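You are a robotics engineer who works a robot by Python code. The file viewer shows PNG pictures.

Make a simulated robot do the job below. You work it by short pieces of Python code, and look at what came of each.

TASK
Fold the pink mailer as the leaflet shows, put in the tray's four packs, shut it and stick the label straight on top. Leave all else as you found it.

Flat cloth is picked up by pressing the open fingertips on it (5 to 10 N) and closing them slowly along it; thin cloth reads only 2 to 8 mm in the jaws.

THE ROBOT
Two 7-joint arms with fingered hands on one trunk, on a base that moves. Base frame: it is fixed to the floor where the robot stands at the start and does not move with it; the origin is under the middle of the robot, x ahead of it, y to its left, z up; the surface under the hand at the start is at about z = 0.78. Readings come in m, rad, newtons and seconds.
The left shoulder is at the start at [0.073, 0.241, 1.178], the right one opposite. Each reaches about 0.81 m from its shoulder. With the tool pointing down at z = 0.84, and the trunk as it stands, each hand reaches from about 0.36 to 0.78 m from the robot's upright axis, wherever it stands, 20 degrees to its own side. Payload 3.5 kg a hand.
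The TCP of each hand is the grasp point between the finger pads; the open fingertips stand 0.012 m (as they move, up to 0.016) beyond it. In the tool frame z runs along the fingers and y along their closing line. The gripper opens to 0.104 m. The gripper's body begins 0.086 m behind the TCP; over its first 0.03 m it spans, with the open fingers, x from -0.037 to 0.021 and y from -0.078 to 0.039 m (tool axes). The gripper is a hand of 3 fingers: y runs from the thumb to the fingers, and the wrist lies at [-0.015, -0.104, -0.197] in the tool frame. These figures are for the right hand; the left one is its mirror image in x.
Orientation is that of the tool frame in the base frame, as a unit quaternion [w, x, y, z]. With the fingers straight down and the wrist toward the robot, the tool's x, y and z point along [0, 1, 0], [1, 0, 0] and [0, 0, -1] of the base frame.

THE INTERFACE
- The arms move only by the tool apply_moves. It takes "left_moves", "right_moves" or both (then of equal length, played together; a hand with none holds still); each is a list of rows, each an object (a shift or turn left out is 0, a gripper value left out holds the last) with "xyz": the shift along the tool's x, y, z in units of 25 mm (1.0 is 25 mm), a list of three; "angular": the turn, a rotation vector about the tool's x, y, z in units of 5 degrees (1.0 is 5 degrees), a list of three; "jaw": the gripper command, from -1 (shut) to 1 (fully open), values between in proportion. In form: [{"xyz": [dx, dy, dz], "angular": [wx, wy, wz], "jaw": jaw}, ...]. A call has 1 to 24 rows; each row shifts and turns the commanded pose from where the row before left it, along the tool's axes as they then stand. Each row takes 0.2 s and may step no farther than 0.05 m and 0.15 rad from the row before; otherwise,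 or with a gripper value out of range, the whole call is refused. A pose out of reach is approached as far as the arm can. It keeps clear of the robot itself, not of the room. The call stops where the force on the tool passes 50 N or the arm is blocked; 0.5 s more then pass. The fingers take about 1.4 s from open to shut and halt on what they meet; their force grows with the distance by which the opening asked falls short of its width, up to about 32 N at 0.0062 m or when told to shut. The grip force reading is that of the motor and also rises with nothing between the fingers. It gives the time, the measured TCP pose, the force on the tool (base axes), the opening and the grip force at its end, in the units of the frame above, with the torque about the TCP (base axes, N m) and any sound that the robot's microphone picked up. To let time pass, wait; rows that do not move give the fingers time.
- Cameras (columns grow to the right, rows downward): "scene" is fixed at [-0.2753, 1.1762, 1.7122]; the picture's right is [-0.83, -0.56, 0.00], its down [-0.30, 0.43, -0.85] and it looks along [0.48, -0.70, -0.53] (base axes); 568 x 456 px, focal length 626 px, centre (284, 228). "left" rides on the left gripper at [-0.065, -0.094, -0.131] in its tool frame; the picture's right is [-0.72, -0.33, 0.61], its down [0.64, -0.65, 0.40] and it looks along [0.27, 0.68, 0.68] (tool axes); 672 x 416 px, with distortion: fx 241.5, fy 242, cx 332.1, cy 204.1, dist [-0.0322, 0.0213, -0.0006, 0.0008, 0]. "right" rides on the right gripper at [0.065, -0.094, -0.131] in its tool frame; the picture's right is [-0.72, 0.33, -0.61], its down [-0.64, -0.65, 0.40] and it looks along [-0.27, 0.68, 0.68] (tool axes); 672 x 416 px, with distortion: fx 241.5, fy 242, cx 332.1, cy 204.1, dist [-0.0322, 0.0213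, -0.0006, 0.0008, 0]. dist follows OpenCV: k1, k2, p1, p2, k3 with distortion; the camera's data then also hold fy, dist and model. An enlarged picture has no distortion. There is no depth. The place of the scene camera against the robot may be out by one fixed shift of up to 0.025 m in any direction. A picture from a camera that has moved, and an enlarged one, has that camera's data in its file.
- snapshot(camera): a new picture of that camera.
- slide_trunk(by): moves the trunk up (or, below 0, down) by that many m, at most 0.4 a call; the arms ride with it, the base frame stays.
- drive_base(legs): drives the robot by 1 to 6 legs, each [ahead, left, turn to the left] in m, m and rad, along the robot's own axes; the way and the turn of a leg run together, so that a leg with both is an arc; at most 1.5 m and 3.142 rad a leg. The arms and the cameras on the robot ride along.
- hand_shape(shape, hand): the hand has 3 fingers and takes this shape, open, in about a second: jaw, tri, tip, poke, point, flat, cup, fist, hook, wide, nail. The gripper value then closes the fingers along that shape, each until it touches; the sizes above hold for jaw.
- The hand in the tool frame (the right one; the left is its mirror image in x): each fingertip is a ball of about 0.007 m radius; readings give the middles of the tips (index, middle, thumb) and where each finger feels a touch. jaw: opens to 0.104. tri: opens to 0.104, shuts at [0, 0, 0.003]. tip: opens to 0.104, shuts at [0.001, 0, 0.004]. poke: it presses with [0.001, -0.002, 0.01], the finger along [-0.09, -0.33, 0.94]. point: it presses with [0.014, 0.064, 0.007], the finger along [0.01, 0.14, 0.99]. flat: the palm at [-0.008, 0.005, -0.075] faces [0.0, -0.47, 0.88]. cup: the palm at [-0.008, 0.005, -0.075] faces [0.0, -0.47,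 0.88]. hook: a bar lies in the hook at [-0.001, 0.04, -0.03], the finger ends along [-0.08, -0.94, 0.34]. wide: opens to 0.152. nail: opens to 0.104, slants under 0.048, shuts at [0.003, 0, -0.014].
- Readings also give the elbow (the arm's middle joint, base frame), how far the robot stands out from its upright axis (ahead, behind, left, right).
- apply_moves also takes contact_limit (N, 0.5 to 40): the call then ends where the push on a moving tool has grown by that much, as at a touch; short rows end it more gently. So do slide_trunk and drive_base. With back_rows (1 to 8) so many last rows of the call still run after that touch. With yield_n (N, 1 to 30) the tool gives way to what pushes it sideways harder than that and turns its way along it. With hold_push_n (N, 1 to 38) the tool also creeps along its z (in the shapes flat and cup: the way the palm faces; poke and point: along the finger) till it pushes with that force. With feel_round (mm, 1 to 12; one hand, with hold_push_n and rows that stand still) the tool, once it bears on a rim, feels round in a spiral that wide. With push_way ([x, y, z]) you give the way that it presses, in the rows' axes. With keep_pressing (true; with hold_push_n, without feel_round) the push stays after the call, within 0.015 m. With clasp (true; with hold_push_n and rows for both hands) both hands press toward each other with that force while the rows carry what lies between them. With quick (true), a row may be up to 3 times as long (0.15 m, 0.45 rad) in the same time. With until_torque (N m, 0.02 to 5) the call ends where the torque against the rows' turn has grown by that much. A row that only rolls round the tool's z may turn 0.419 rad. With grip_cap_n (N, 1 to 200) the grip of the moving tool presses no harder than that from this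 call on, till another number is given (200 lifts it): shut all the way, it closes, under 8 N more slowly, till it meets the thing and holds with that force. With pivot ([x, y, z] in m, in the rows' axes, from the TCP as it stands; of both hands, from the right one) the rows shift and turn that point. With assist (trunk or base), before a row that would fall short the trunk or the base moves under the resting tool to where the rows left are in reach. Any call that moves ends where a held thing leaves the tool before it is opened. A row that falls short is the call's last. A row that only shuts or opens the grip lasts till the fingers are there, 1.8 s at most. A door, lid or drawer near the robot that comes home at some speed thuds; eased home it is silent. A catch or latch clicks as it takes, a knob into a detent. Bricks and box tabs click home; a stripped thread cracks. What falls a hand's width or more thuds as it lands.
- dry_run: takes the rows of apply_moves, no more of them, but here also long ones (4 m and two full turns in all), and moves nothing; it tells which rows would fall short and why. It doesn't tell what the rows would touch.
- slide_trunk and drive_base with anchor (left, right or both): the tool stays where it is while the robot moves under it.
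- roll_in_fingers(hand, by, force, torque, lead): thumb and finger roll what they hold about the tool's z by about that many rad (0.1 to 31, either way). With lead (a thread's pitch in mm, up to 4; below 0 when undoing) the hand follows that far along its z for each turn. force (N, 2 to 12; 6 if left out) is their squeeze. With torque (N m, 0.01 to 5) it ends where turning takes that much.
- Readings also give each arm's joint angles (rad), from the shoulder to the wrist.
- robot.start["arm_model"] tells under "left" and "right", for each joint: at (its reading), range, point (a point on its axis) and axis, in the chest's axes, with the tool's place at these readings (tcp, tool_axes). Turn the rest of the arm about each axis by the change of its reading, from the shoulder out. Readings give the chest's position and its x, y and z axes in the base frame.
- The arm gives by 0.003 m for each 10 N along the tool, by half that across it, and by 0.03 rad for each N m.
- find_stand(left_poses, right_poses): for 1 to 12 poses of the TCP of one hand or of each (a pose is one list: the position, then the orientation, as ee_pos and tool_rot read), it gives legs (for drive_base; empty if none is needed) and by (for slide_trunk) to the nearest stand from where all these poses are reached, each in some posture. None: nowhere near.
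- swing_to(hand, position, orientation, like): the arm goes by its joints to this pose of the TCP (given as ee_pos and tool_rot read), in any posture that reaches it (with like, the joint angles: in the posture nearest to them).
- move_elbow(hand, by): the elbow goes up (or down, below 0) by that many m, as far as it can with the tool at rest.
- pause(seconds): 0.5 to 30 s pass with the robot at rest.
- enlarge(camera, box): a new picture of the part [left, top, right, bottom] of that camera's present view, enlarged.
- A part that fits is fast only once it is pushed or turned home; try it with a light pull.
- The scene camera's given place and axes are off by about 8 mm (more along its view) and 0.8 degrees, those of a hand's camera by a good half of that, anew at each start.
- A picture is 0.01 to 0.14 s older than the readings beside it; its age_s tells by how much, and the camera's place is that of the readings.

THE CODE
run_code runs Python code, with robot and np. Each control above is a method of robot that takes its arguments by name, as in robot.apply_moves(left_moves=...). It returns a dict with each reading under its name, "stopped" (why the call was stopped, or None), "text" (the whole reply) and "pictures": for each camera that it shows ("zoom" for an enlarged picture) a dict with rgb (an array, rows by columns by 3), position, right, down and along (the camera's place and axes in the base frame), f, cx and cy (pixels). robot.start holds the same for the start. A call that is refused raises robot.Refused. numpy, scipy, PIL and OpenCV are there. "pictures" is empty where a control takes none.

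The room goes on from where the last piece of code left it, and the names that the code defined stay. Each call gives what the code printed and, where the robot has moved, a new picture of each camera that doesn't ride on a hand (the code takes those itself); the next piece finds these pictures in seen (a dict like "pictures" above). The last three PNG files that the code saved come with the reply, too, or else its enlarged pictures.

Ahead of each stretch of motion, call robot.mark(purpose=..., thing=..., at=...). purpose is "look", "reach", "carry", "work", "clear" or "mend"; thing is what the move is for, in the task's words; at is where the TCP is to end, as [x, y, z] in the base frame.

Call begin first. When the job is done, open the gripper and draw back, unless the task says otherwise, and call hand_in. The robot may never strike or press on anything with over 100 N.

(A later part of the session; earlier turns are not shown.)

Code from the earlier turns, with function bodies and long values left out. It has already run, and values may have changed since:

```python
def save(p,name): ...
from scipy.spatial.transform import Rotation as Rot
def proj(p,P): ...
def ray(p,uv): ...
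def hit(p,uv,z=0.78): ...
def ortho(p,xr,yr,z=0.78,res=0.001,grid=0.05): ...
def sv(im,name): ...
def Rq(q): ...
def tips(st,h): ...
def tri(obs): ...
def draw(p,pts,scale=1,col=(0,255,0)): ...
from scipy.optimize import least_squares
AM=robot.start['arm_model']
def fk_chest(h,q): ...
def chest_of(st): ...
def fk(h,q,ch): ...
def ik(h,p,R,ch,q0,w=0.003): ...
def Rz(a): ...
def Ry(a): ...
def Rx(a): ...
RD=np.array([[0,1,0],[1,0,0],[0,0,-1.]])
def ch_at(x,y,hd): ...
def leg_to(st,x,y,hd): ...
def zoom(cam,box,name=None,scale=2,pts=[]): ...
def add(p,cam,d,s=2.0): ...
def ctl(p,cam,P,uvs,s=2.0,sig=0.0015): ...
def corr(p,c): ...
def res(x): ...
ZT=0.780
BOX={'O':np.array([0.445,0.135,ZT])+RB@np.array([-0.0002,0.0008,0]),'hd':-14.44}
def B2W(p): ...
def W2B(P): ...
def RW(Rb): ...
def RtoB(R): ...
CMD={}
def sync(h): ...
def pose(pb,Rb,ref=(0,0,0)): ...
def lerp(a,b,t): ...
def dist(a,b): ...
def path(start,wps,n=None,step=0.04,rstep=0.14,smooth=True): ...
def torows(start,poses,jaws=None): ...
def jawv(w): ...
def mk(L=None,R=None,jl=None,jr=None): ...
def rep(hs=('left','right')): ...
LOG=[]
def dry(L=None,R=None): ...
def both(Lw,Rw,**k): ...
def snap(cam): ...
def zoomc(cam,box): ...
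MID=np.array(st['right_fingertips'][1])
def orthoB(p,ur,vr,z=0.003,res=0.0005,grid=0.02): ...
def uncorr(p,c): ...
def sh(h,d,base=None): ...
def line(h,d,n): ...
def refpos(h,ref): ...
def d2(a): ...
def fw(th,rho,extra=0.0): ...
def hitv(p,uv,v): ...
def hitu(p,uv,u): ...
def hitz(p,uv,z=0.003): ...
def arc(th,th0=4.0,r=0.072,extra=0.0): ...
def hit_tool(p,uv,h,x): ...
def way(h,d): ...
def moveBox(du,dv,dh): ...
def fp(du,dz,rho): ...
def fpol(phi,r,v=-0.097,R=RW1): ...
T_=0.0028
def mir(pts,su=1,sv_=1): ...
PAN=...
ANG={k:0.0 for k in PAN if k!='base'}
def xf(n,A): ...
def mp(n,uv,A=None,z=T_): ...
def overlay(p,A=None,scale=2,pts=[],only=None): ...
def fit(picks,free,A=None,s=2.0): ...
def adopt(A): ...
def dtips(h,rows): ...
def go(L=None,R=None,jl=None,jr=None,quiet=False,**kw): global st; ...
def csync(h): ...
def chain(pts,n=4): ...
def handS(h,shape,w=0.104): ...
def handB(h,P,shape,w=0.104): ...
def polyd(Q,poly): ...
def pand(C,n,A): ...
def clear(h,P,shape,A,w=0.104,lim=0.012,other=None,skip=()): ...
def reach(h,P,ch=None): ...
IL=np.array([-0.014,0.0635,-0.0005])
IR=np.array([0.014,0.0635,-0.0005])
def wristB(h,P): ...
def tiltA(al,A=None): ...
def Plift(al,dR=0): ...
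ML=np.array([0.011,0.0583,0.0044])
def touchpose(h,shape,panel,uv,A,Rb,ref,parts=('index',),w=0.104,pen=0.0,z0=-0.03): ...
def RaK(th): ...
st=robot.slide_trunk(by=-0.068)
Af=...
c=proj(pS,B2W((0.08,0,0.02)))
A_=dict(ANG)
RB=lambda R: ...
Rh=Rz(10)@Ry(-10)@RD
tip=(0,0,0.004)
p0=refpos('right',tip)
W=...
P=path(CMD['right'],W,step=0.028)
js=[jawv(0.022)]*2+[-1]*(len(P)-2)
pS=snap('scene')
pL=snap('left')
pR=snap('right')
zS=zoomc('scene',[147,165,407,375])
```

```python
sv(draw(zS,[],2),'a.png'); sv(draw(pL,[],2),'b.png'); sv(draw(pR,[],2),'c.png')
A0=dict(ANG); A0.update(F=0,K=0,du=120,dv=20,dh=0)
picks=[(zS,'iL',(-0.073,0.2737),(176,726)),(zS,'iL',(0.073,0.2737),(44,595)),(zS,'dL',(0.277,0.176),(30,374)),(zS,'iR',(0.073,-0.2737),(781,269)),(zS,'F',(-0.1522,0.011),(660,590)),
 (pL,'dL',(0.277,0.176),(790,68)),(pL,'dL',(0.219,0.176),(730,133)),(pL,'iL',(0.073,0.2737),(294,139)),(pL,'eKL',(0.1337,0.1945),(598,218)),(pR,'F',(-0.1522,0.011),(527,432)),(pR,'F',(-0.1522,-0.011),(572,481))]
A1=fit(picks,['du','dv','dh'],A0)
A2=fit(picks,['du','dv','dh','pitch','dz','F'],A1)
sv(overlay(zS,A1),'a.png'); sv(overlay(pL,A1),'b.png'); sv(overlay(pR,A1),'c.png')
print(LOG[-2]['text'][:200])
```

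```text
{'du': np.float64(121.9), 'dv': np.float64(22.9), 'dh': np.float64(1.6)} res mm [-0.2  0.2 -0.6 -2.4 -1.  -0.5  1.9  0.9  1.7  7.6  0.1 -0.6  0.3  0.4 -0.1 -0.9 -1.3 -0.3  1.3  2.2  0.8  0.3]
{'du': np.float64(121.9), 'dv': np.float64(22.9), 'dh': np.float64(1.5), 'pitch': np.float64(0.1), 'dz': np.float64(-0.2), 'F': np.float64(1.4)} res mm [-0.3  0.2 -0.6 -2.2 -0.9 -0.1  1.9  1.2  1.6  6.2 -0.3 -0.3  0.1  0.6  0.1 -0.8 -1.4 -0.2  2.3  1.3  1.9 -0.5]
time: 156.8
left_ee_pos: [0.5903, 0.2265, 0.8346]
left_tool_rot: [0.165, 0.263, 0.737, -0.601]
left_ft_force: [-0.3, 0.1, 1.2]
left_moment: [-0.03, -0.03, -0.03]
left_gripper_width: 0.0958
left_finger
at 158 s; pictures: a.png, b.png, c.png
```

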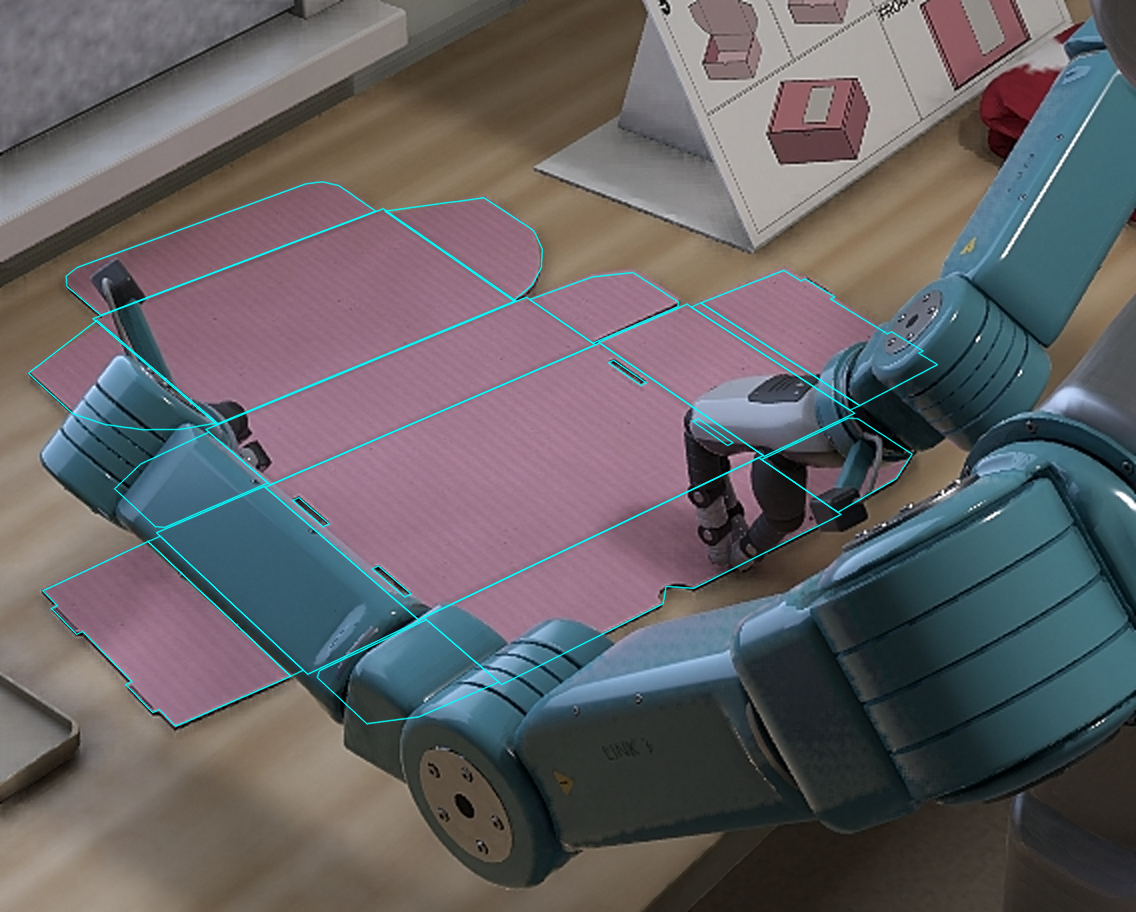

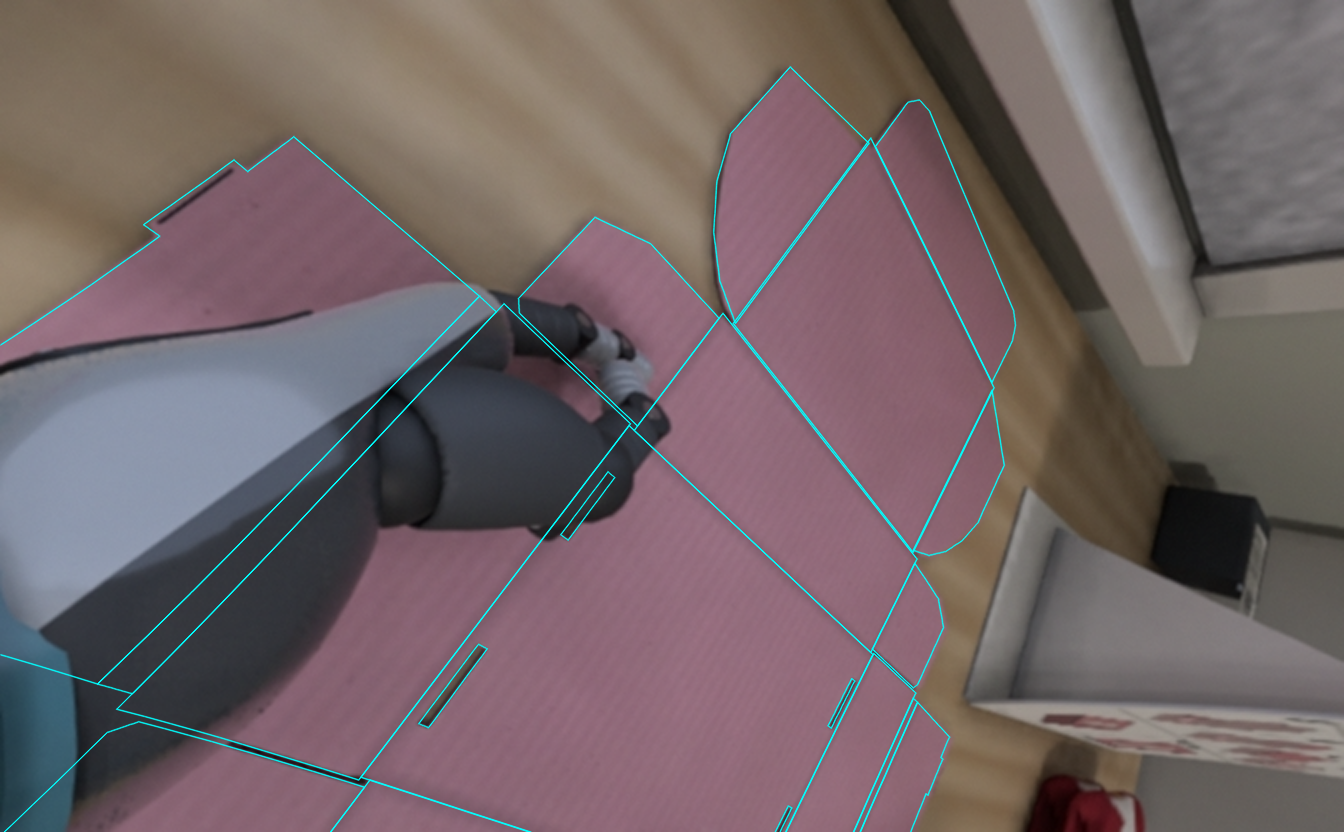

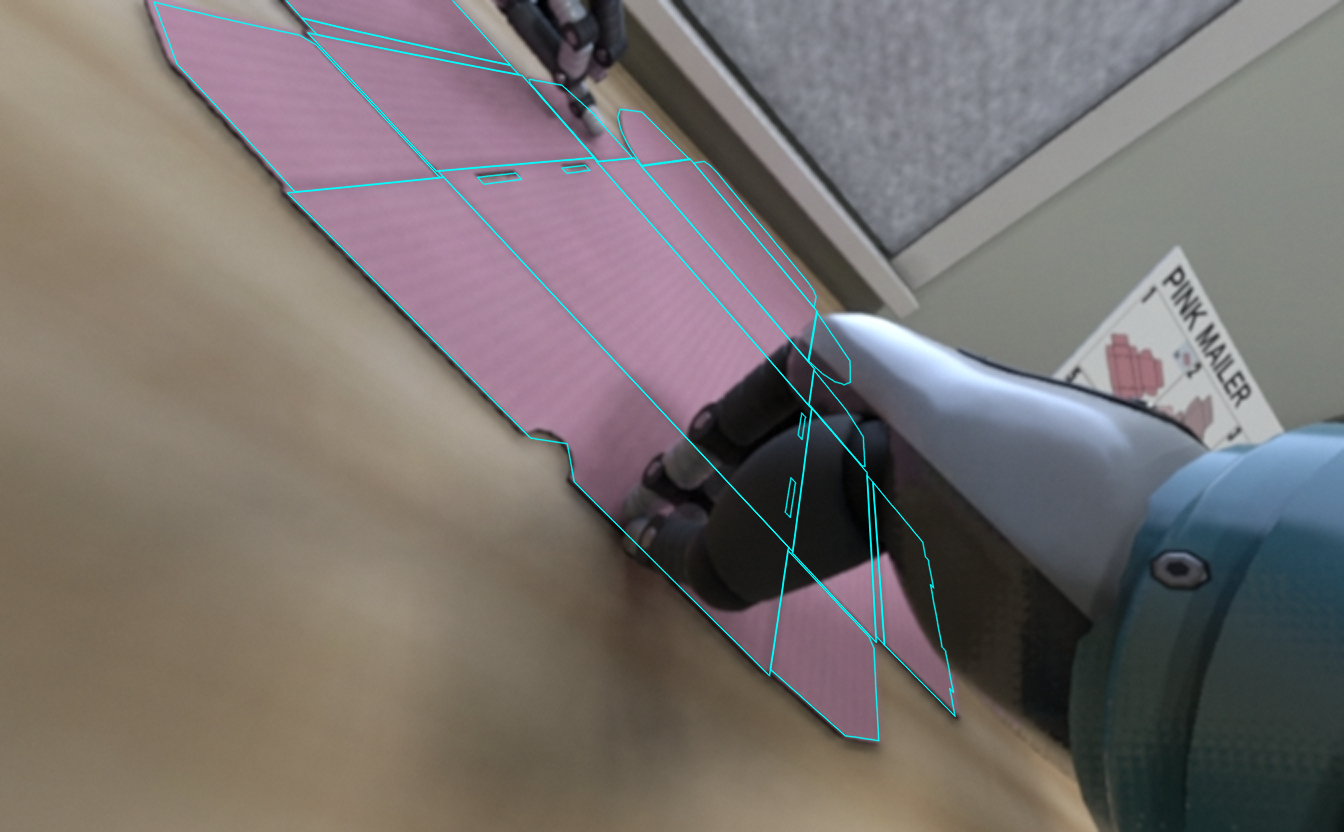

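```python
adopt(A1); print(BOX)
csync('right'); print(refpos('right',tip))
p=W2B(np.array(st['right_ee_pos'])); print(p)
Rm=Rz(4)@Ry(-28)@RD
W=[pose((p[0]-0.001,p[1],0.014),Rz(8)@Ry(-12)@RD,tip),pose((p[0]+0.002,p[1],0.04),Rz(6)@Ry(-20)@RD,tip),pose((p[0]-0.006,p[1],0.066),Rm,tip)]
P=path(CMD['right'],W,step=0.014)
robot.mark(purpose='mend',thing='pink mailer front wall',at=W[-1][0].tolist())
go(R=P,jr=[-1]*(len(P)-2)+[jawv(0.02),jawv(0.036)])
pS=snap('scene'); pL=snap('left'); pR=snap('right')
zS=zoomc('scene',[147,165,407,375])
sv(overlay(zS),'a.png'); sv(overlay(pR),'c.png')
```

```text
{'O': array([0.4993, 0.1282, 0.78  ]), 'hd': np.float64(-18.21480130073707)}
[-0.1438 -0.0426 -0.0007]
[-0.1451 -0.0402  0.0136]
t 159.9 stopped: None
right tcp [-0.1529 -0.0402  0.069 ] err [ 0.1  0.1 -0.5] 0.13 F [-0.4  0.2 -0.3] w 0.0282 gf 0.1 elb [-0.23 -0.3   0.32]
   tips [[-130.1, -33.1, 76.5], [-129.8, -49.4, 76.7], [-173.5, -41.5, 55.0]]
   >> right joints allow a turn about the tool's z of: [0.873, -6.283]
at 160 s; pictures: scene, a.png, c.png
```

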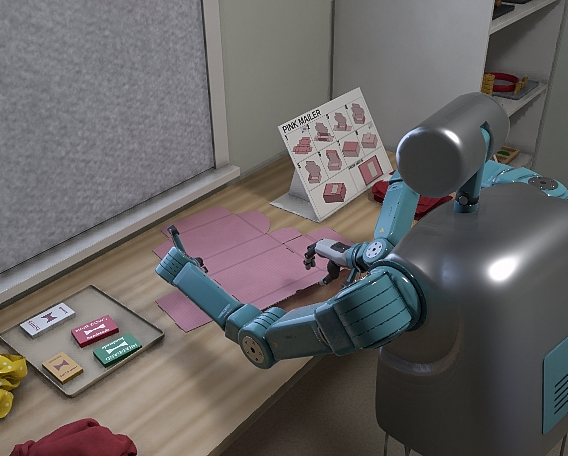

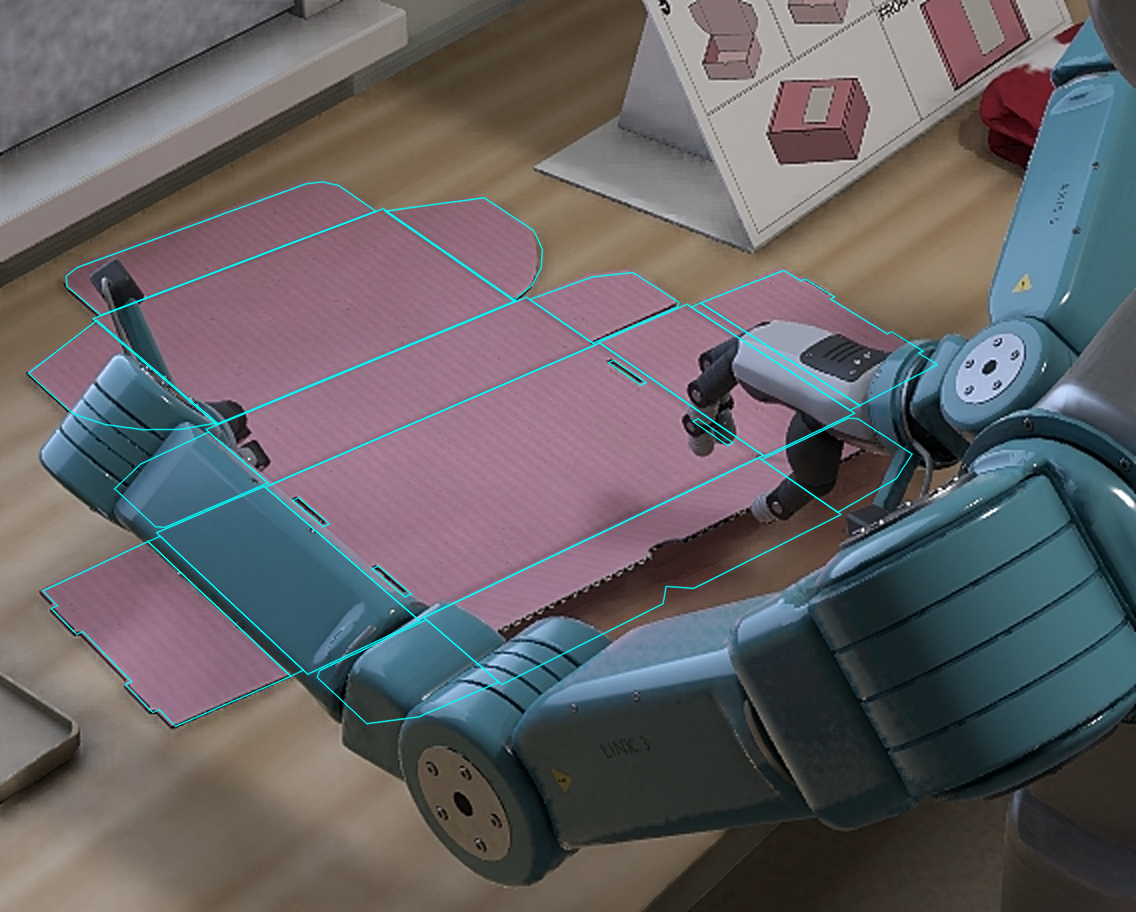

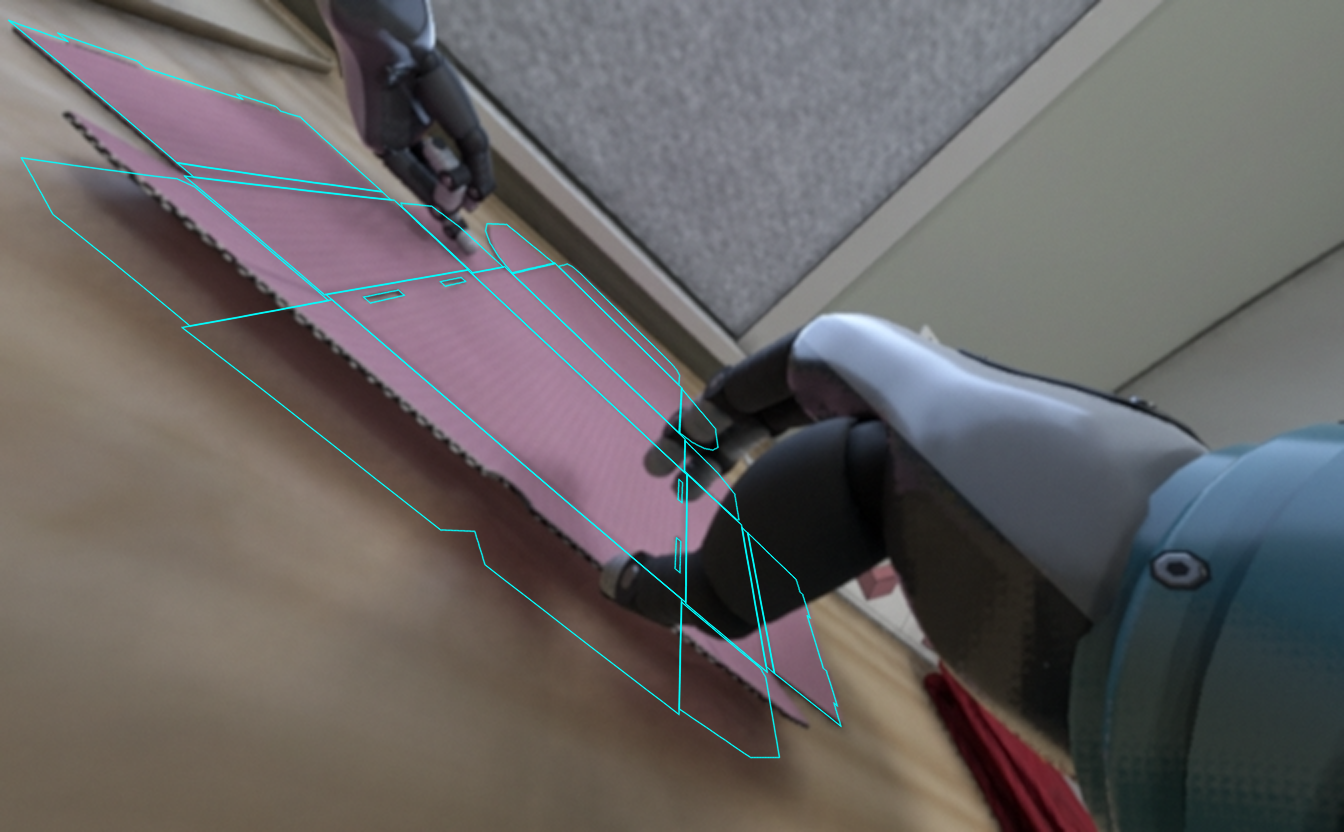

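```python
picks=[(pR,'eFL',(-0.1337,0.1945),(68,113)),(pR,'eFR',(-0.1337,-0.1945),(808,724)),(zS,'F',(-0.1522,0.011),(648,556)),(zS,'F',(-0.1522,-0.011),(688,541)),(zS,'iL',(-0.073,0.2737),(176,726)),(zS,'iL',(0.073,0.2737),(44,595))]
A1=fit(picks,['F'],dict(ANG,F=25))
r=robot.dry_run(left_moves=[{'xyz':[0,0,-1]}]); print(r['text'])
print({k:[ (j['range']) for j in v['joints']] if isinstance(v,dict) and 'joints' in v else type(v) for k,v in robot.start['arm_model'].items()})
```

```text
{'F': np.float64(23.7)} res mm [-0.8 -2.   1.5  2.7  4.1 -0.1 -0.9 -0.2 -0.2  0.2 -0.6 -2.4]
every row is in reach
left fingertips at the last pose, as now bent (base frame): [[0.639, 0.256, 0.798], [0.584, 0.306, 0.853], [0.626, 0.278, 0.831]]
{'left': <class 'dict'>, 'right': <class 'dict'>}
at 160 s; pictures: scene
```

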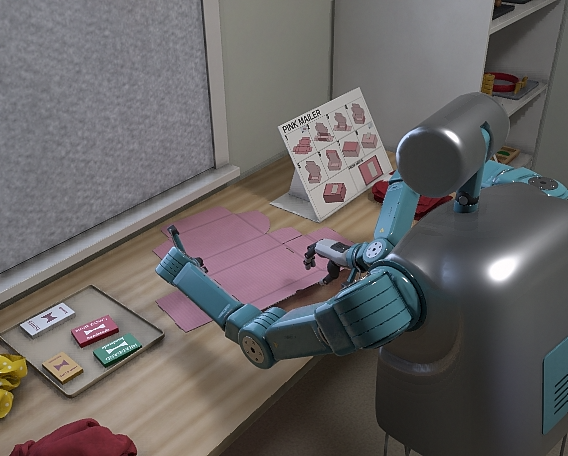

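```python
ANG['F']=24.0
print(np.round(AM['left']['range'],2)); print(np.round(AM['right']['range'],2))
def swingA(al,F=None):
    A=dict(ANG); R=Ry(al); piv=np.array([0.0795,0,T_/2]); t=piv-R@piv
    A.update(pitch=al,du=t[0]*1000,dz=t[2]*1000,K=al)
    if F is not None: A['F']=F
    return A
def qof(h): return np.array(st[h+'_joint angles'])
def armrun(h,poses,q0=None,ch=None):
    q=qof(h) if q0 is None else q0; ch=ch or chest_of(st); rg=np.array(AM[h]['range']); out=[]
    for P in poses:
        q,ep,er=ik(h,P[0],P[1],ch,q); pts=fk(h,q,ch)[2]
        m=np.minimum(q-rg[:,0],rg[:,1]-q)
        out.append(dict(q=q,ep=ep,er=er,pts=pts,m=m.min(),j=int(m.argmin())))
    return out
def foreB(o):
    a,b=W2B(o['pts'][3]),W2B(o['pts'][5]); return np.linspace(a,b,10)
def armclear(o,A,r=0.052):
    C=foreB(o); return min([(float((pand(C,n,A)-r).min()),n) for n in PAN]+[(float(C[:,2].min()-r),'table')])
o=armrun('left',[CMD['left']])[0]; print(np.round(W2B(o['pts']),3), W2B(st['left_elbow']))
BOX0=dict(BOX)
BOX.update(O=np.array([0.335,0.14,0.78]),hd=-9.0)
res=[]
for yaw in(-70,-85,-100,-115):
  for pit in(5,20,35):
    for lean in(0,15,30):
      Rb=Ry(lean)@Rz(yaw)@Ry(-pit)@RD
      P=pose((0.12,0.095,0.0098),Rb,IL)
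      o=armrun('left',path(CMD['left'],[P],n=4))[-1]
      cl=[]
      for al in(30,50,70,80,90):
        A=swingA(al,15)
        c=[x for x in clear('left',P,'point',A,lim=0.05) if not(x[1]=='index' and x[2] in('K','table','lid','eKL','dL'))]
        c=[x for x in c if x[2] in('base','F','eFL','oL','bL','iL')]
        cl.append((c[0][0] if c else 50,round(armclear(o,A)[0]*1000)))
      if o['ep']<0.002 and o['er']<0.02: print(yaw,pit,lean,reach('left',P),'m %.2f j%d'%(o['m'],o['j']),cl,np.round(W2B(o['pts'][3]),2))
BOX.update(BOX0)
```

```text
[[-1.15  2.97]
 [-0.4   2.57]
 [-2.57  2.57]
 [ 0.03  2.51]
 [-2.86  2.86]
 [-2.01  2.01]
 [-3.    3.  ]]
[[-1.15  2.97]
 [-0.4   2.57]
 [-2.57  2.57]
 [ 0.03  2.51]
 [-2.86  2.86]
 [-2.01  2.01]
 [-3.    3.  ]]
[[-0.557  0.134  0.334]
 [-0.56   0.201  0.334]
 [-0.497  0.208  0.269]
 [-0.331  0.23   0.138]
 [-0.238  0.243  0.131]
 [-0.056  0.273  0.174]
 [-0.029  0.242  0.137]] [-0.3337  0.2297  0.1389]
-70 5 0 0.464 m 0.59 j5 [(25, 36), (6, 8), (-18, -14), (-8, -18), (-29, -14)] [-0.17  0.37  0.11]
-70 5 15 0.509 m 0.39 j5 [(33, 37), (31, 6), (-3, -10), (-14, -17), (-4, -19)] [-0.13  0.34  0.13]
-70 5 30 0.557 m 0.26 j5 [(33, 53), (33, 15), (33, -10), (14, -17), (-5, -19)] [-0.1   0.31  0.18]
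-70 20 0 0.471 m 0.71 j1 [(7, 25), (-19, 6), (-10, -6), (-24, -11), (-42, -12)] [-0.2   0.37  0.09]
-70 20 15 0.499 m 0.54 j5 [(17, 25), (3, 8), (-17, -3), (-12, -5), (-15, -8)] [-0.17  0.35  0.1 ]
-70 20 30 0.532 m 0.39 j5 [(24, 26), (23, 4), (-4, -3), (-21, -6), (-14, -8)] [-0.14  0.34  0.13]
-70 35 0 0.494 m 0.61 j1 [(-9, 14), (-5, 14), (-20, 15), (-28, 15), (-32, 16)] [-0.22  0.35  0.07]
-70 35 15 0.503 m 0.61 j1 [(-10, 16), (-8, 13), (-3, 14), (-13, 15), (-24, 14)] [-0.2   0.35  0.08]
-70 35 30 0.519 m 0.53 j5 [(7, 17), (-13, 11), (-5, 11), (-1, 13), (-9, 13)] [-0.18  0.34  0.09]
-85 5 0 0.511 m 0.44 j5 [(33, 37), (33, 7), (-6, -10), (-19, -16), (-15, -19)] [-0.13  0.34  0.13]
-85 5 15 0.558 m 0.29 j5 [(33, 51), (33, 13), (31, -11), (6, -18), (-19, -21)] [-0.1   0.31  0.18]
-85 20 0 0.525 m 0.50 j5 [(24, 25), (10, 8), (-4, 0), (-1, -2), (1, -2)] [-0.15  0.34  0.12]
-85 20 15 0.558 m 0.37 j5 [(27, 32), (27, 5), (7, -5), (-5, -5), (-5, -5)] [-0.12  0.33  0.15]
-85 35 0 0.551 m 0.49 j5 [(5, 15), (5, 11), (9, 14), (12, 18), (10, 19)] [-0.15  0.33  0.11]
-85 35 15 0.567 m 0.42 j5 [(14, 19), (5, 6), (5, 11), (8, 13), (11, 17)] [-0.13  0.33  0.14]
-85 35 30 0.584 m 0.21 j3 [(17, 11), (16, 11), (6, 7), (6, 9), (8, 10)] [-0.09  0.33  0.19]
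-100 5 0 0.557 m 0.30 j5 [(33, 53), (33, 16), (33, -10), (16, -16), (-6, -17)] [-0.1   0.3   0.18]
-100 20 0 0.579 m 0.36 j5 [(33, 65), (33, 22), (33, -6), (23, -11), (14, -12)] [-0.08  0.31  0.2 ]
at 160 s; pictures: none, as the robot has not moved
```

```python
def ike(h,P,ez,q0,ch=None):
    ch=ch or chest_of(st); rg=np.array(AM[h]['range']); q0=np.clip(q0,rg[:,0]+1e-3,rg[:,1]-1e-3)
    def f(q):
        pp,RR,pts=fk(h,q,ch); return np.r_[pp-P[0],0.2*Rot.from_matrix(RR@P[1].T).as_rotvec(),0.05*(pts[3,2]-ZT-ez),0.0003*(q-q0)]
    s=least_squares(f,q0,bounds=(rg[:,0],rg[:,1]),max_nfev=80); q=s.x; m=np.minimum(q-rg[:,0],rg[:,1]-q)
    return dict(q=q,ep=np.linalg.norm(s.fun[:3]),er=np.linalg.norm(s.fun[3:6])/0.2,pts=fk(h,q,ch)[2],m=m.min(),j=int(m.argmin()))
BOX.update(O=np.array([0.335,0.14,0.78]),hd=-9.0)
for yaw in(-70,-85,-100):
  for pit in(-10,5,20):
    for lean in(0,15,28):
      Rb=Ry(lean)@Rz(yaw)@Ry(-pit)@RD
      P=pose((0.123,0.095,0.0098),Rb,IL)
      if reach('left',P)>0.565: continue
      o0=armrun('left',path(CMD['left'],[P],n=4))[-1]
      for ez in(0.26,0.34):
        o=ike('left',P,ez,o0['q'])
        cl=[]
        for al in(60,70,80,90):
          A=swingA(al,10)
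          c=[x for x in clear('left',P,'point',A,lim=0.05) if x[2] in('base','F','eFL','oL','bL','iL') and x[1]!='index']
          cl.append((c[0][0] if c else 50,round(armclear(o,A)[0]*1000)))
        if o['ep']<0.002 and o['er']<0.02 and min(cl[1])>0: print(yaw,pit,lean,reach('left',P),'m %.2f j%d'%(o['m'],o['j']),cl,np.round(W2B(o['pts'][3]),2),c[:1])
BOX.update(BOX0)
```

```text
-70 -10 15 0.536 m 0.71 j5 [(43, 69), (30, 52), (-1, 39), (-8, 20)] [-0.07  0.38  0.26] [(-8, 'cam', 'eFL')]
-70 -10 15 0.536 m 0.39 j2 [(43, 99), (30, 70), (-1, 45), (-8, 22)] [-0.06  0.36  0.34] [(-8, 'cam', 'eFL')]
-70 5 28 0.554 m 0.66 j4 [(38, 63), (35, 44), (11, 28), (-7, 17)] [-0.07  0.38  0.26] [(-7, 'cam', 'iL')]
-70 5 28 0.554 m 0.00 j4 [(38, 81), (35, 60), (11, 41), (-7, 25)] [-0.06  0.36  0.31] [(-7, 'cam', 'iL')]
-85 -10 0 0.513 m 0.85 j5 [(42, 69), (17, 52), (-2, 33), (5, 11)] [-0.08  0.4   0.26] [(5, 'cam', 'iL')]
-85 -10 0 0.513 m 0.48 j2 [(42, 94), (17, 64), (-2, 36), (5, 11)] [-0.07  0.39  0.34] [(5, 'cam', 'iL')]
-85 5 15 0.561 m 0.57 j4 [(42, 61), (34, 42), (9, 28), (-16, 15)] [-0.07  0.37  0.26] [(-16, 'cam', 'iL')]
-85 5 15 0.561 m 0.00 j4 [(42, 76), (34, 55), (9, 37), (-16, 23)] [-0.06  0.36  0.3 ] [(-16, 'cam', 'iL')]
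-85 20 15 0.56 m 0.00 j4 [(23, 54), (9, 40), (-3, 27), (-5, 17)] [-0.08  0.39  0.25] [(-5, 'cam', 'iL')]
-85 20 15 0.56 m 0.00 j4 [(23, 55), (9, 40), (-3, 27), (-5, 17)] [-0.08  0.39  0.25] [(-5, 'cam', 'iL')]
-100 -10 0 0.547 m 0.69 j5 [(48, 69), (45, 53), (22, 34), (0, 16)] [-0.07  0.36  0.26] [(0, 'cam', 'iL')]
-100 -10 0 0.547 m 0.29 j4 [(48, 96), (45, 69), (22, 44), (0, 22)] [-0.06  0.34  0.34] [(0, 'cam', 'iL')]
-100 5 0 0.56 m 0.65 j4 [(45, 62), (41, 44), (19, 30), (-3, 17)] [-0.07  0.37  0.26] [(-3, 'cam', 'iL')]
-100 5 0 0.56 m 0.00 j4 [(45, 81), (41, 60), (19, 42), (-3, 29)] [-0.06  0.35  0.3 ] [(-3, 'cam', 'iL')]
at 160 s; pictures: none, as the robot has not moved
```

```python
print('leaflet',hit(zS,np.array((752,250))/2,ZT),hit(zS,np.array((535,168))/2,ZT))
PIN=(0,0,0.0035)
def pinP(al,F,p,v=0.028,r=0.058,yaw=0):
    A=swingA(al,F); return pose(mp('F',(-0.0795-r,v),A,z=T_/2),Rz(yaw)@Ry(-p)@RD,PIN)
Pp=pinP(0,30,45)
print(clear('right',Pp,'jaw',ANG,w=0.028,lim=0.015))
Ppre=(Pp[0]+RW(np.array([-0.027,0,0.012])),Pp[1])
print(clear('right',Ppre,'jaw',ANG,w=0.028,lim=0.015))
PR1=path(CMD['right'],[Ppre,Pp],step=0.022,rstep=0.1)
for p in PR1: print(np.round(W2B(p[0]),3),clear('right',p,'jaw',ANG,w=0.028,lim=0.006))
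BOX0=dict(BOX)
BOX.update(O=np.array([0.385,0.10,0.78]),hd=-3.0)
Pq=pinP(0,52,28)
sw=[pinP(al,52-15*al/78,28-38*al/78) for al in np.linspace(0,78,9)[1:]]
RL=Rz(-100)@Ry(0)@RD
PL=pose((0.123,0.095,0.0098),RL,IL)
o0=armrun('left',path(CMD['left'],[PL],n=5))[-1]; o=ike('left',PL,0.28,o0['q']); print(reach('left',PL),o['m'],o['j'],np.round(o['q'],2),np.round(o0['q'],2),W2B(o0['pts'][3]))
for al,P in zip(np.linspace(0,78,9)[1:],sw):
    A=swingA(al,52-15*al/78)
    print(round(al),[x for x in clear('left',PL,'point',A,lim=0.03,other=handB('right',P,'jaw',0.003)) if x[1]!='index'][:3],armclear(o,A),armclear(o0,A),reach('right',P))
oo=armrun('right',PR1+path(Pp,[Pq],n=4)+sw)
print([(round(x['m'],2),x['j'],round(x['ep']*1000)) for x in oo]); print([np.round(x['pts'][3],2).tolist() for x in oo[::3]])
BOX.update(BOX0)
r=dry(None,PR1+path(Pp,[Pq],n=4)+sw)
```

```text
leaflet [ 0.5168 -0.1698  0.78  ] [ 0.705  -0.1835  0.78  ]
[(4, 'thumb', 'F'), (8, 'thumb', 'table')]
[]
[-0.155 -0.021  0.063] []
[-0.156 -0.002  0.056] []
[-0.158  0.017  0.049] []
[-0.151  0.028  0.041] []
[-0.132  0.028  0.033] [(4, 'thumb', 'F')]
0.583 0.10122544365541022 3 [ 1.5   0.   -0.1   0.14  0.75 -1.42 -1.63] [ 1.44  0.01 -0.15  0.25  0.79 -1.46 -1.58] [-0.0877  0.3143  0.2604]
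10 [(26, 'thumb', 'K'), (26, 'thumb', 'eKL'), (28, 'thumb', 'table')] (0.1546007420686855, 'table') (0.1545882217786109, 'table') 0.249
20 [(26, 'thumb', 'K'), (26, 'thumb', 'eKL'), (28, 'thumb', 'table')] (0.14609642487487257, 'eFL') (0.13692696913634753, 'eFL') 0.255
29 [(26, 'thumb', 'K'), (26, 'thumb', 'eKL'), (28, 'thumb', 'table')] (0.120126057472602, 'eFL') (0.1117849254066034, 'eFL') 0.276
39 [(26, 'thumb', 'K'), (26, 'thumb', 'eKL'), (28, 'thumb', 'table')] (0.09618853422712761, 'eFL') (0.08995559600573871, 'eFL') 0.31
49 [(26, 'thumb', 'K'), (26, 'thumb', 'eKL'), (28, 'thumb', 'table')] (0.07626699601286024, 'eFL') (0.07114044596767233, 'eFL') 0.352
58 [(26, 'thumb', 'K'), (26, 'thumb', 'eKL'), (28, 'thumb', 'table')] (0.05860610097927383, 'eFL') (0.055366881451031656, 'eFL') 0.398
68 [(26, 'thumb', 'K'), (26, 'thumb', 'eKL'), (28, 'thumb', 'table')] (0.0447856684489543, 'eFL') (0.042290665738971576, 'iL') 0.448
78 [(25, 'cam', 'iL'), (26, 'thumb', 'K'), (26, 'thumb', 'eKL')] (0.034016057012999236, 'eFL') (0.028936969232662584, 'iL') 0.499
[(np.float64(0.14), 5, 0), (np.float64(0.06), 5, 0), (np.float64(0.0), 5, 0), (np.float64(0.01), 5, 0), (np.float64(0.08), 5, 0), (np.float64(0.08), 5, 0), (np.float64(0.1), 5, 0), (np.float64(0.13), 5, 0), (np.float64(0.09), 3, 0), (np.float64(0.05), 3, 0), (np.float64(0.07), 3, 0), (np.float64(0.16), 3, 0), (np.float64(0.29), 3, 0), (np.float64(0.46), 3, 0), (np.float64(0.68), 3, 0), (np.float64(0.7), 1, 0), (np.float64(0.59), 1, 0)]
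[[0.2, -0.05, 1.08], [0.2, 0.02, 1.04], [0.2, -0.04, 1.07], [0.17, -0.11, 1.14], [0.14, -0.14, 1.21], [0.16, -0.1, 1.21]]
every row is in reach
right fingertips at the last pose, as now bent (base frame): [[0.482, 0.129, 0.985], [0.481, 0.112, 0.985], [0.433, 0.125, 0.995]]
at 160 s; pictures: scene
```

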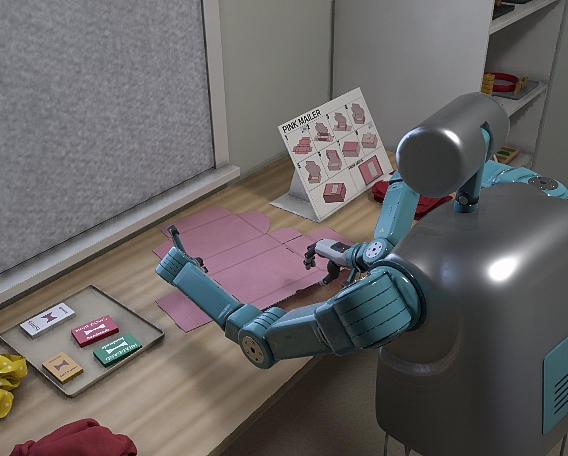

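```python
BOX.update(O=np.array([0.38,0.11,0.78]),hd=-2.0)
for vv in(0.085,0.11):
 for yaw in(-75,-85,-95,-105):
  for pit in(-20,-10,0):
    for lean in(-10,0,12):
      Rb=Ry(lean)@Rz(yaw)@Ry(-pit)@RD
      P=pose((0.123,vv,0.0098),Rb,IL); rr=reach('left',P)
      if rr>0.563 or rr<0.52: continue
      o0=armrun('left',path(CMD['left'],[P],n=3))[-1]
      o=ike('left',P,0.28,o0['q'])
      cl=[]
      for al in(60,70,78):
          A=swingA(al,37)
          c=[x for x in clear('left',P,'point',A,lim=0.05) if x[2] in('base','F','eFL','oL','bL','iL') and x[1]!='index']
          cl.append((c[0][0] if c else 50,round(armclear(o,A)[0]*1000),round(armclear(o0,A)[0]*1000)))
      if cl[1][0]>12: print(vv,yaw,pit,lean,rr,'m %.2f j%d'%(o['m'],o['j']),cl,c[:1])
BOX.update(BOX0)
```

```text
0.085 -75 0 12 0.541 m 0.74 j4 [(37, 73, 9), (13, 51, -3), (-7, 37, -6)] [(-7, 'cam', 'iL')]
0.085 -95 -10 0 0.559 m 0.70 j1 [(46, 67, 28), (33, 43, 15), (16, 25, 4)] [(16, 'cam', 'iL')]
0.085 -95 0 0 0.559 m 0.62 j4 [(44, 74, 16), (30, 54, 5), (10, 40, -2)] [(10, 'cam', 'iL')]
0.085 -105 -10 -10 0.544 m 0.76 j1 [(45, 62, 21), (32, 36, 6), (11, 19, -5)] [(11, 'cam', 'iL')]
0.085 -105 0 -10 0.552 m 0.75 j4 [(45, 75, 15), (34, 55, 6), (15, 39, 0)] [(15, 'cam', 'iL')]
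0.11 -75 -10 12 0.552 m 0.80 j1 [(44, 84, 27), (24, 63, 16), (13, 47, 11)] [(13, 'cam', 'eFL')]
0.11 -75 0 12 0.536 m 0.74 j4 [(37, 80, 20), (13, 60, 9), (-6, 44, 3)] [(-6, 'cam', 'iL')]
0.11 -85 -10 0 0.53 m 0.88 j1 [(42, 81, 21), (18, 56, 12), (1, 37, 10)] [(1, 'cam', 'iL')]
0.11 -95 -20 0 0.558 m 0.68 j1 [(48, 64, 26), (23, 41, 11), (7, 25, 1)] [(7, 'cam', 'eFL')]
0.11 -95 -10 0 0.553 m 0.78 j1 [(46, 83, 28), (37, 60, 18), (17, 44, 13)] [(17, 'cam', 'iL')]
0.11 -95 0 0 0.554 m 0.63 j4 [(44, 82, 21), (30, 62, 12), (11, 48, 4)] [(11, 'cam', 'iL')]
0.11 -105 -20 -10 0.533 m 0.77 j1 [(45, 59, 18), (20, 33, 2), (6, 16, -6)] [(6, 'cam', 'eFL')]
0.11 -105 -10 -10 0.537 m 0.83 j1 [(45, 77, 23), (32, 52, 16), (11, 32, 13)] [(11, 'cam', 'iL')]
0.11 -105 0 -10 0.546 m 0.76 j4 [(45, 83, 20), (35, 62, 10), (16, 49, 4)] [(16, 'cam', 'iL')]
at 160 s; pictures: none, as the robot has not moved
```

```python
TGT=dict(O=np.array([0.38,0.11,0.78]),hd=-2.0)
BOX.update(TGT); RL=Rz(-97)@Ry(10)@RD; PLw=pose((0.123,0.105,0.04),RL,IL); BOX.update(BOX0)
def pathref(h,wps,ref,**k):
    """path with the ref point (tool frame) on the polyline"""
    ref=np.asarray(ref,float); f=lambda P:(P[0]+P[1]@ref,P[1])
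    return [(p-R@ref,R) for p,R in path(f(CMD[h]),[f(w) for w in wps],**k)]
csync('left')
Lw=[sh('left',(0,0,0.025)),PLw]
n=len(pathref('left',Lw,IL,step=0.03,rstep=0.135)); print(n)
PL1=pathref('left',Lw,IL,n=n,step=0.03,rstep=0.135); PR1=path(CMD['right'],[Ppre,Pp],n=n,step=0.022,rstep=0.1)
bad=False
for a,b in zip(PL1,PR1):
    c=clear('left',a,'point',ANG,lim=0.008,other=handB('right',b,'jaw',0.028)); 
    if c: print(c)
oo=armrun('left',PL1); print([(round(x['m'],2),x['j'],round(armclear(x,ANG)[0],3)) for x in oo[::2]])
r=dry(PL1,PR1)
robot.mark(purpose='mend',thing='pink mailer front wall',at=Pp[0].tolist())
go(L=PL1,R=PR1,jr=jawv(0.028))
pR=snap('right'); pL=snap('left'); zS=zoomc('scene',[147,165,407,375])
sv(overlay(zS),'a.png'); sv(overlay(pL),'b.png'); sv(overlay(pR),'c.png')
```

```text
22
[(np.float64(0.45), 1, 0.09), (np.float64(0.49), 1, 0.09), (np.float64(0.53), 1, 0.096), (np.float64(0.53), 5, 0.106), (np.float64(0.5), 5, 0.121), (np.float64(0.47), 5, 0.138), (np.float64(0.45), 5, 0.151), (np.float64(0.44), 5, 0.159), (np.float64(0.41), 5, 0.164), (np.float64(0.39), 5, 0.166), (np.float64(0.36), 5, 0.166)]
every row is in reach
left fingertips at the last pose, as now bent (base frame): [[0.507, 0.212, 0.82], [0.54, 0.266, 0.888], [0.508, 0.238, 0.852]]
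right fingertips at the last pose, as now bent (base frame): [[0.404, 0.196, 0.829], [0.399, 0.179, 0.829], [0.368, 0.201, 0.794]]
t 164.8 stopped: None
left tcp [-0.0151  0.1435  0.0501] err [-0.1 -1.1 -0.4] 0.33 F [-0.3 -0.1  0. ] w 0.0958 gf 0.0 elb [-0.28  0.25  0.22]
   tips [[-19.4, 80.5, 39.6], [-4.4, 142.8, 107.0], [-26.6, 106.2, 70.6]]
right tcp [-0.1323  0.0279  0.0343] err [-0.1 -0.1  1.4] 0.16 F [-0.7  0.5  0.7] w 0.0294 gf 0.0 elb [-0.28 -0.25  0.17]
   tips [[-116.3, 34.2, 47.2], [-114.3, 17.0, 45.8], [-146.0, 28.4, 16.7]]
   >> left joints allow a turn about the tool's z of: [0.175, -2.967]
   >> right joints allow a turn about the tool's z of: [1.047, -2.269]
at 165 s; pictures: scene, a.png, b.png, c.png
```

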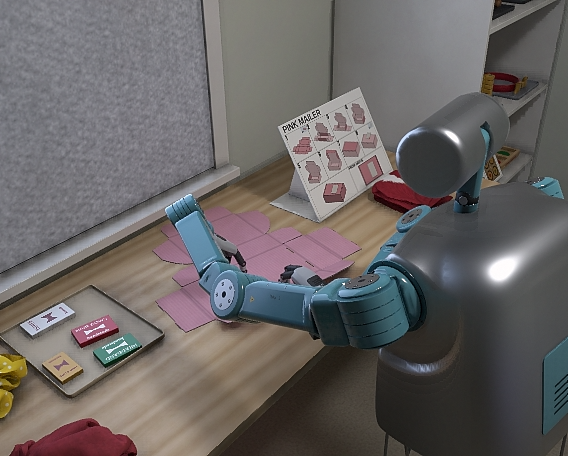

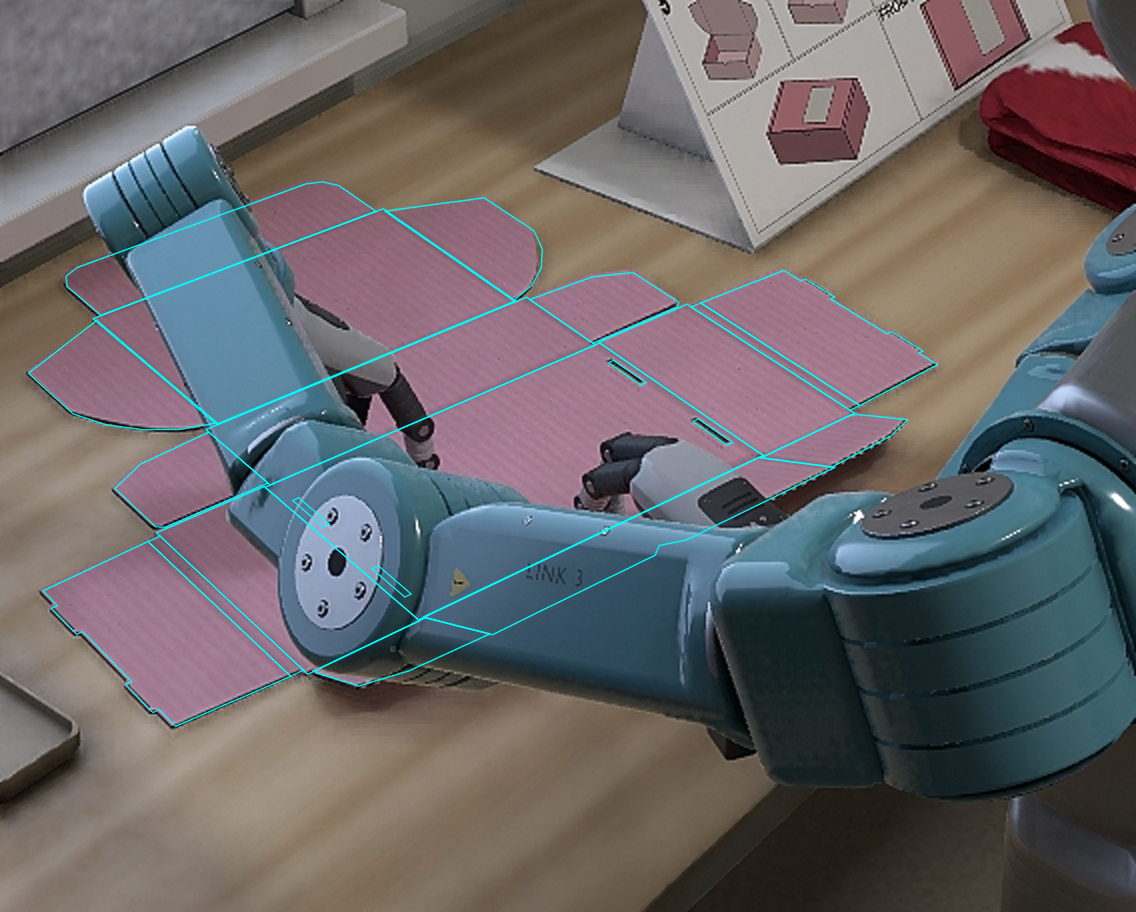

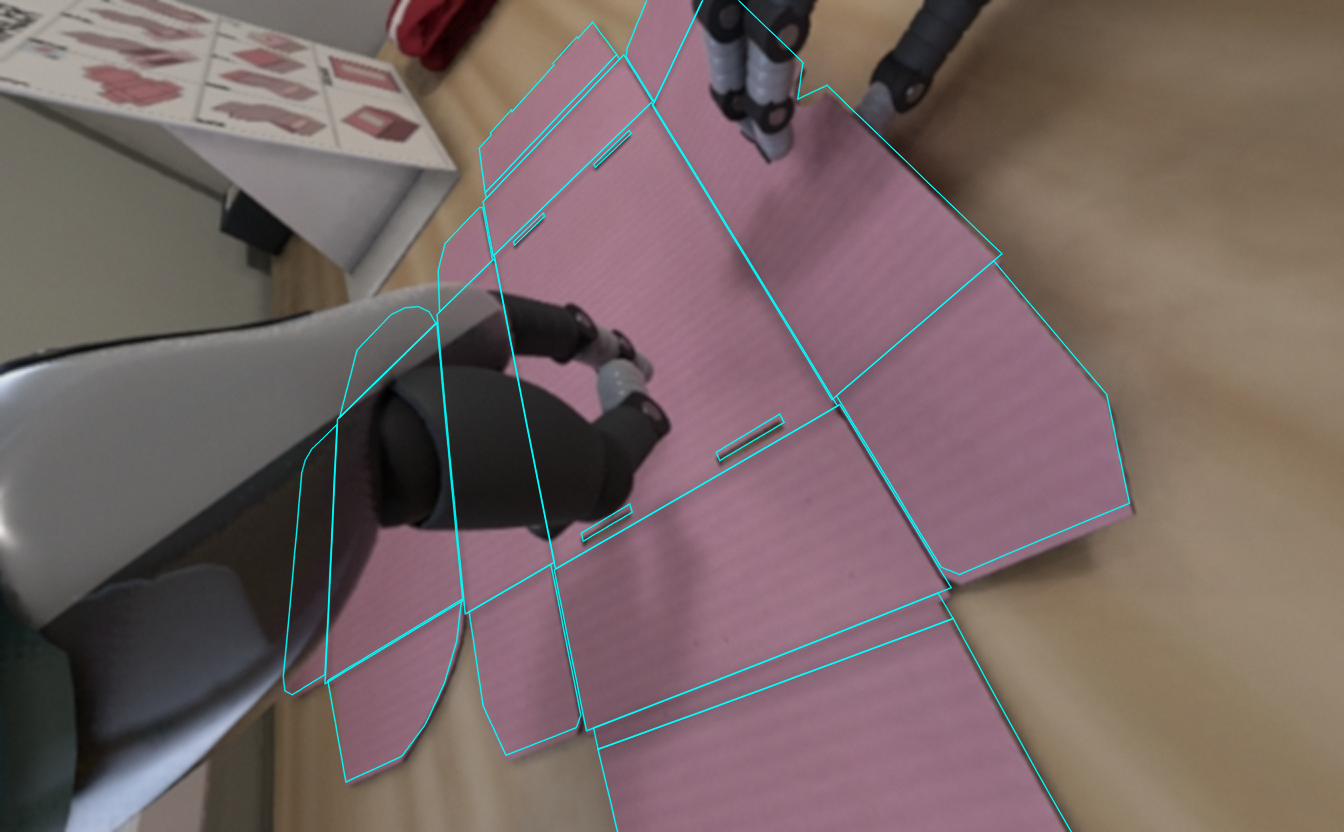

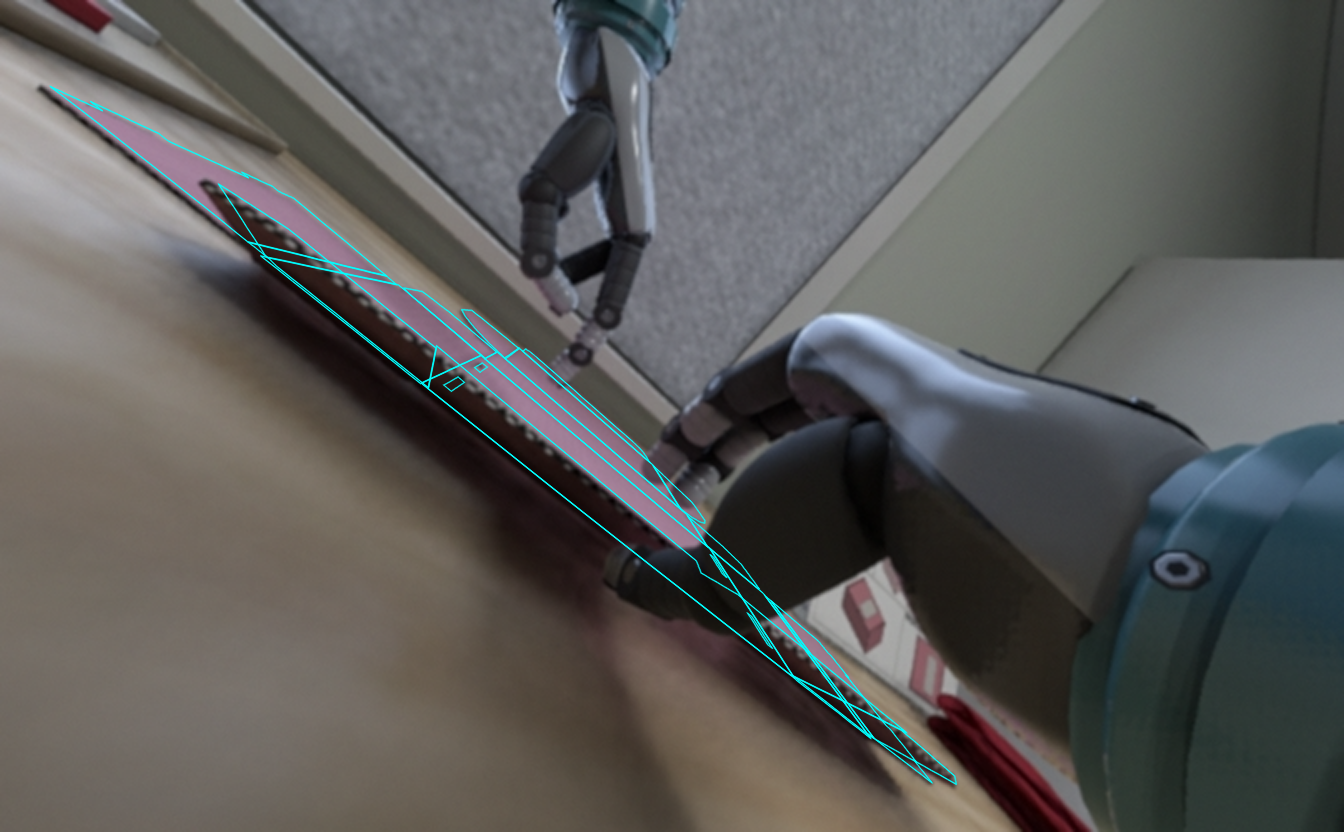

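```python
P=sh('right',(0.004,0,-0.0015))
go(R=[P,P],jr=[None,-1],grip_cap_n=22)
pL=snap('left'); sv(overlay(pL),'b.png')
```

```text
t 166.9 stopped: None
right tcp [-0.1281  0.0282  0.0327] err [0.1 0.2 1.3] 0.07 F [ 0.7 -0.2  0.6] w 0.001 gf 21.8 elb [-0.28 -0.25  0.16]
   tips [[-120.4, 33.4, 33.6], [-121.2, 17.4, 33.6], [-132.1, 28.3, 24.4]]
   >> right_touch: [[0.0059, 0.0018, 0.0053], [-0.0107, 0.0009, 0.0063], [0.0003, -0.0036, -0.0003]]
   >> right joints allow a turn about the tool's z of: [1.047, -2.269]
at 167 s; pictures: scene, b.png
```

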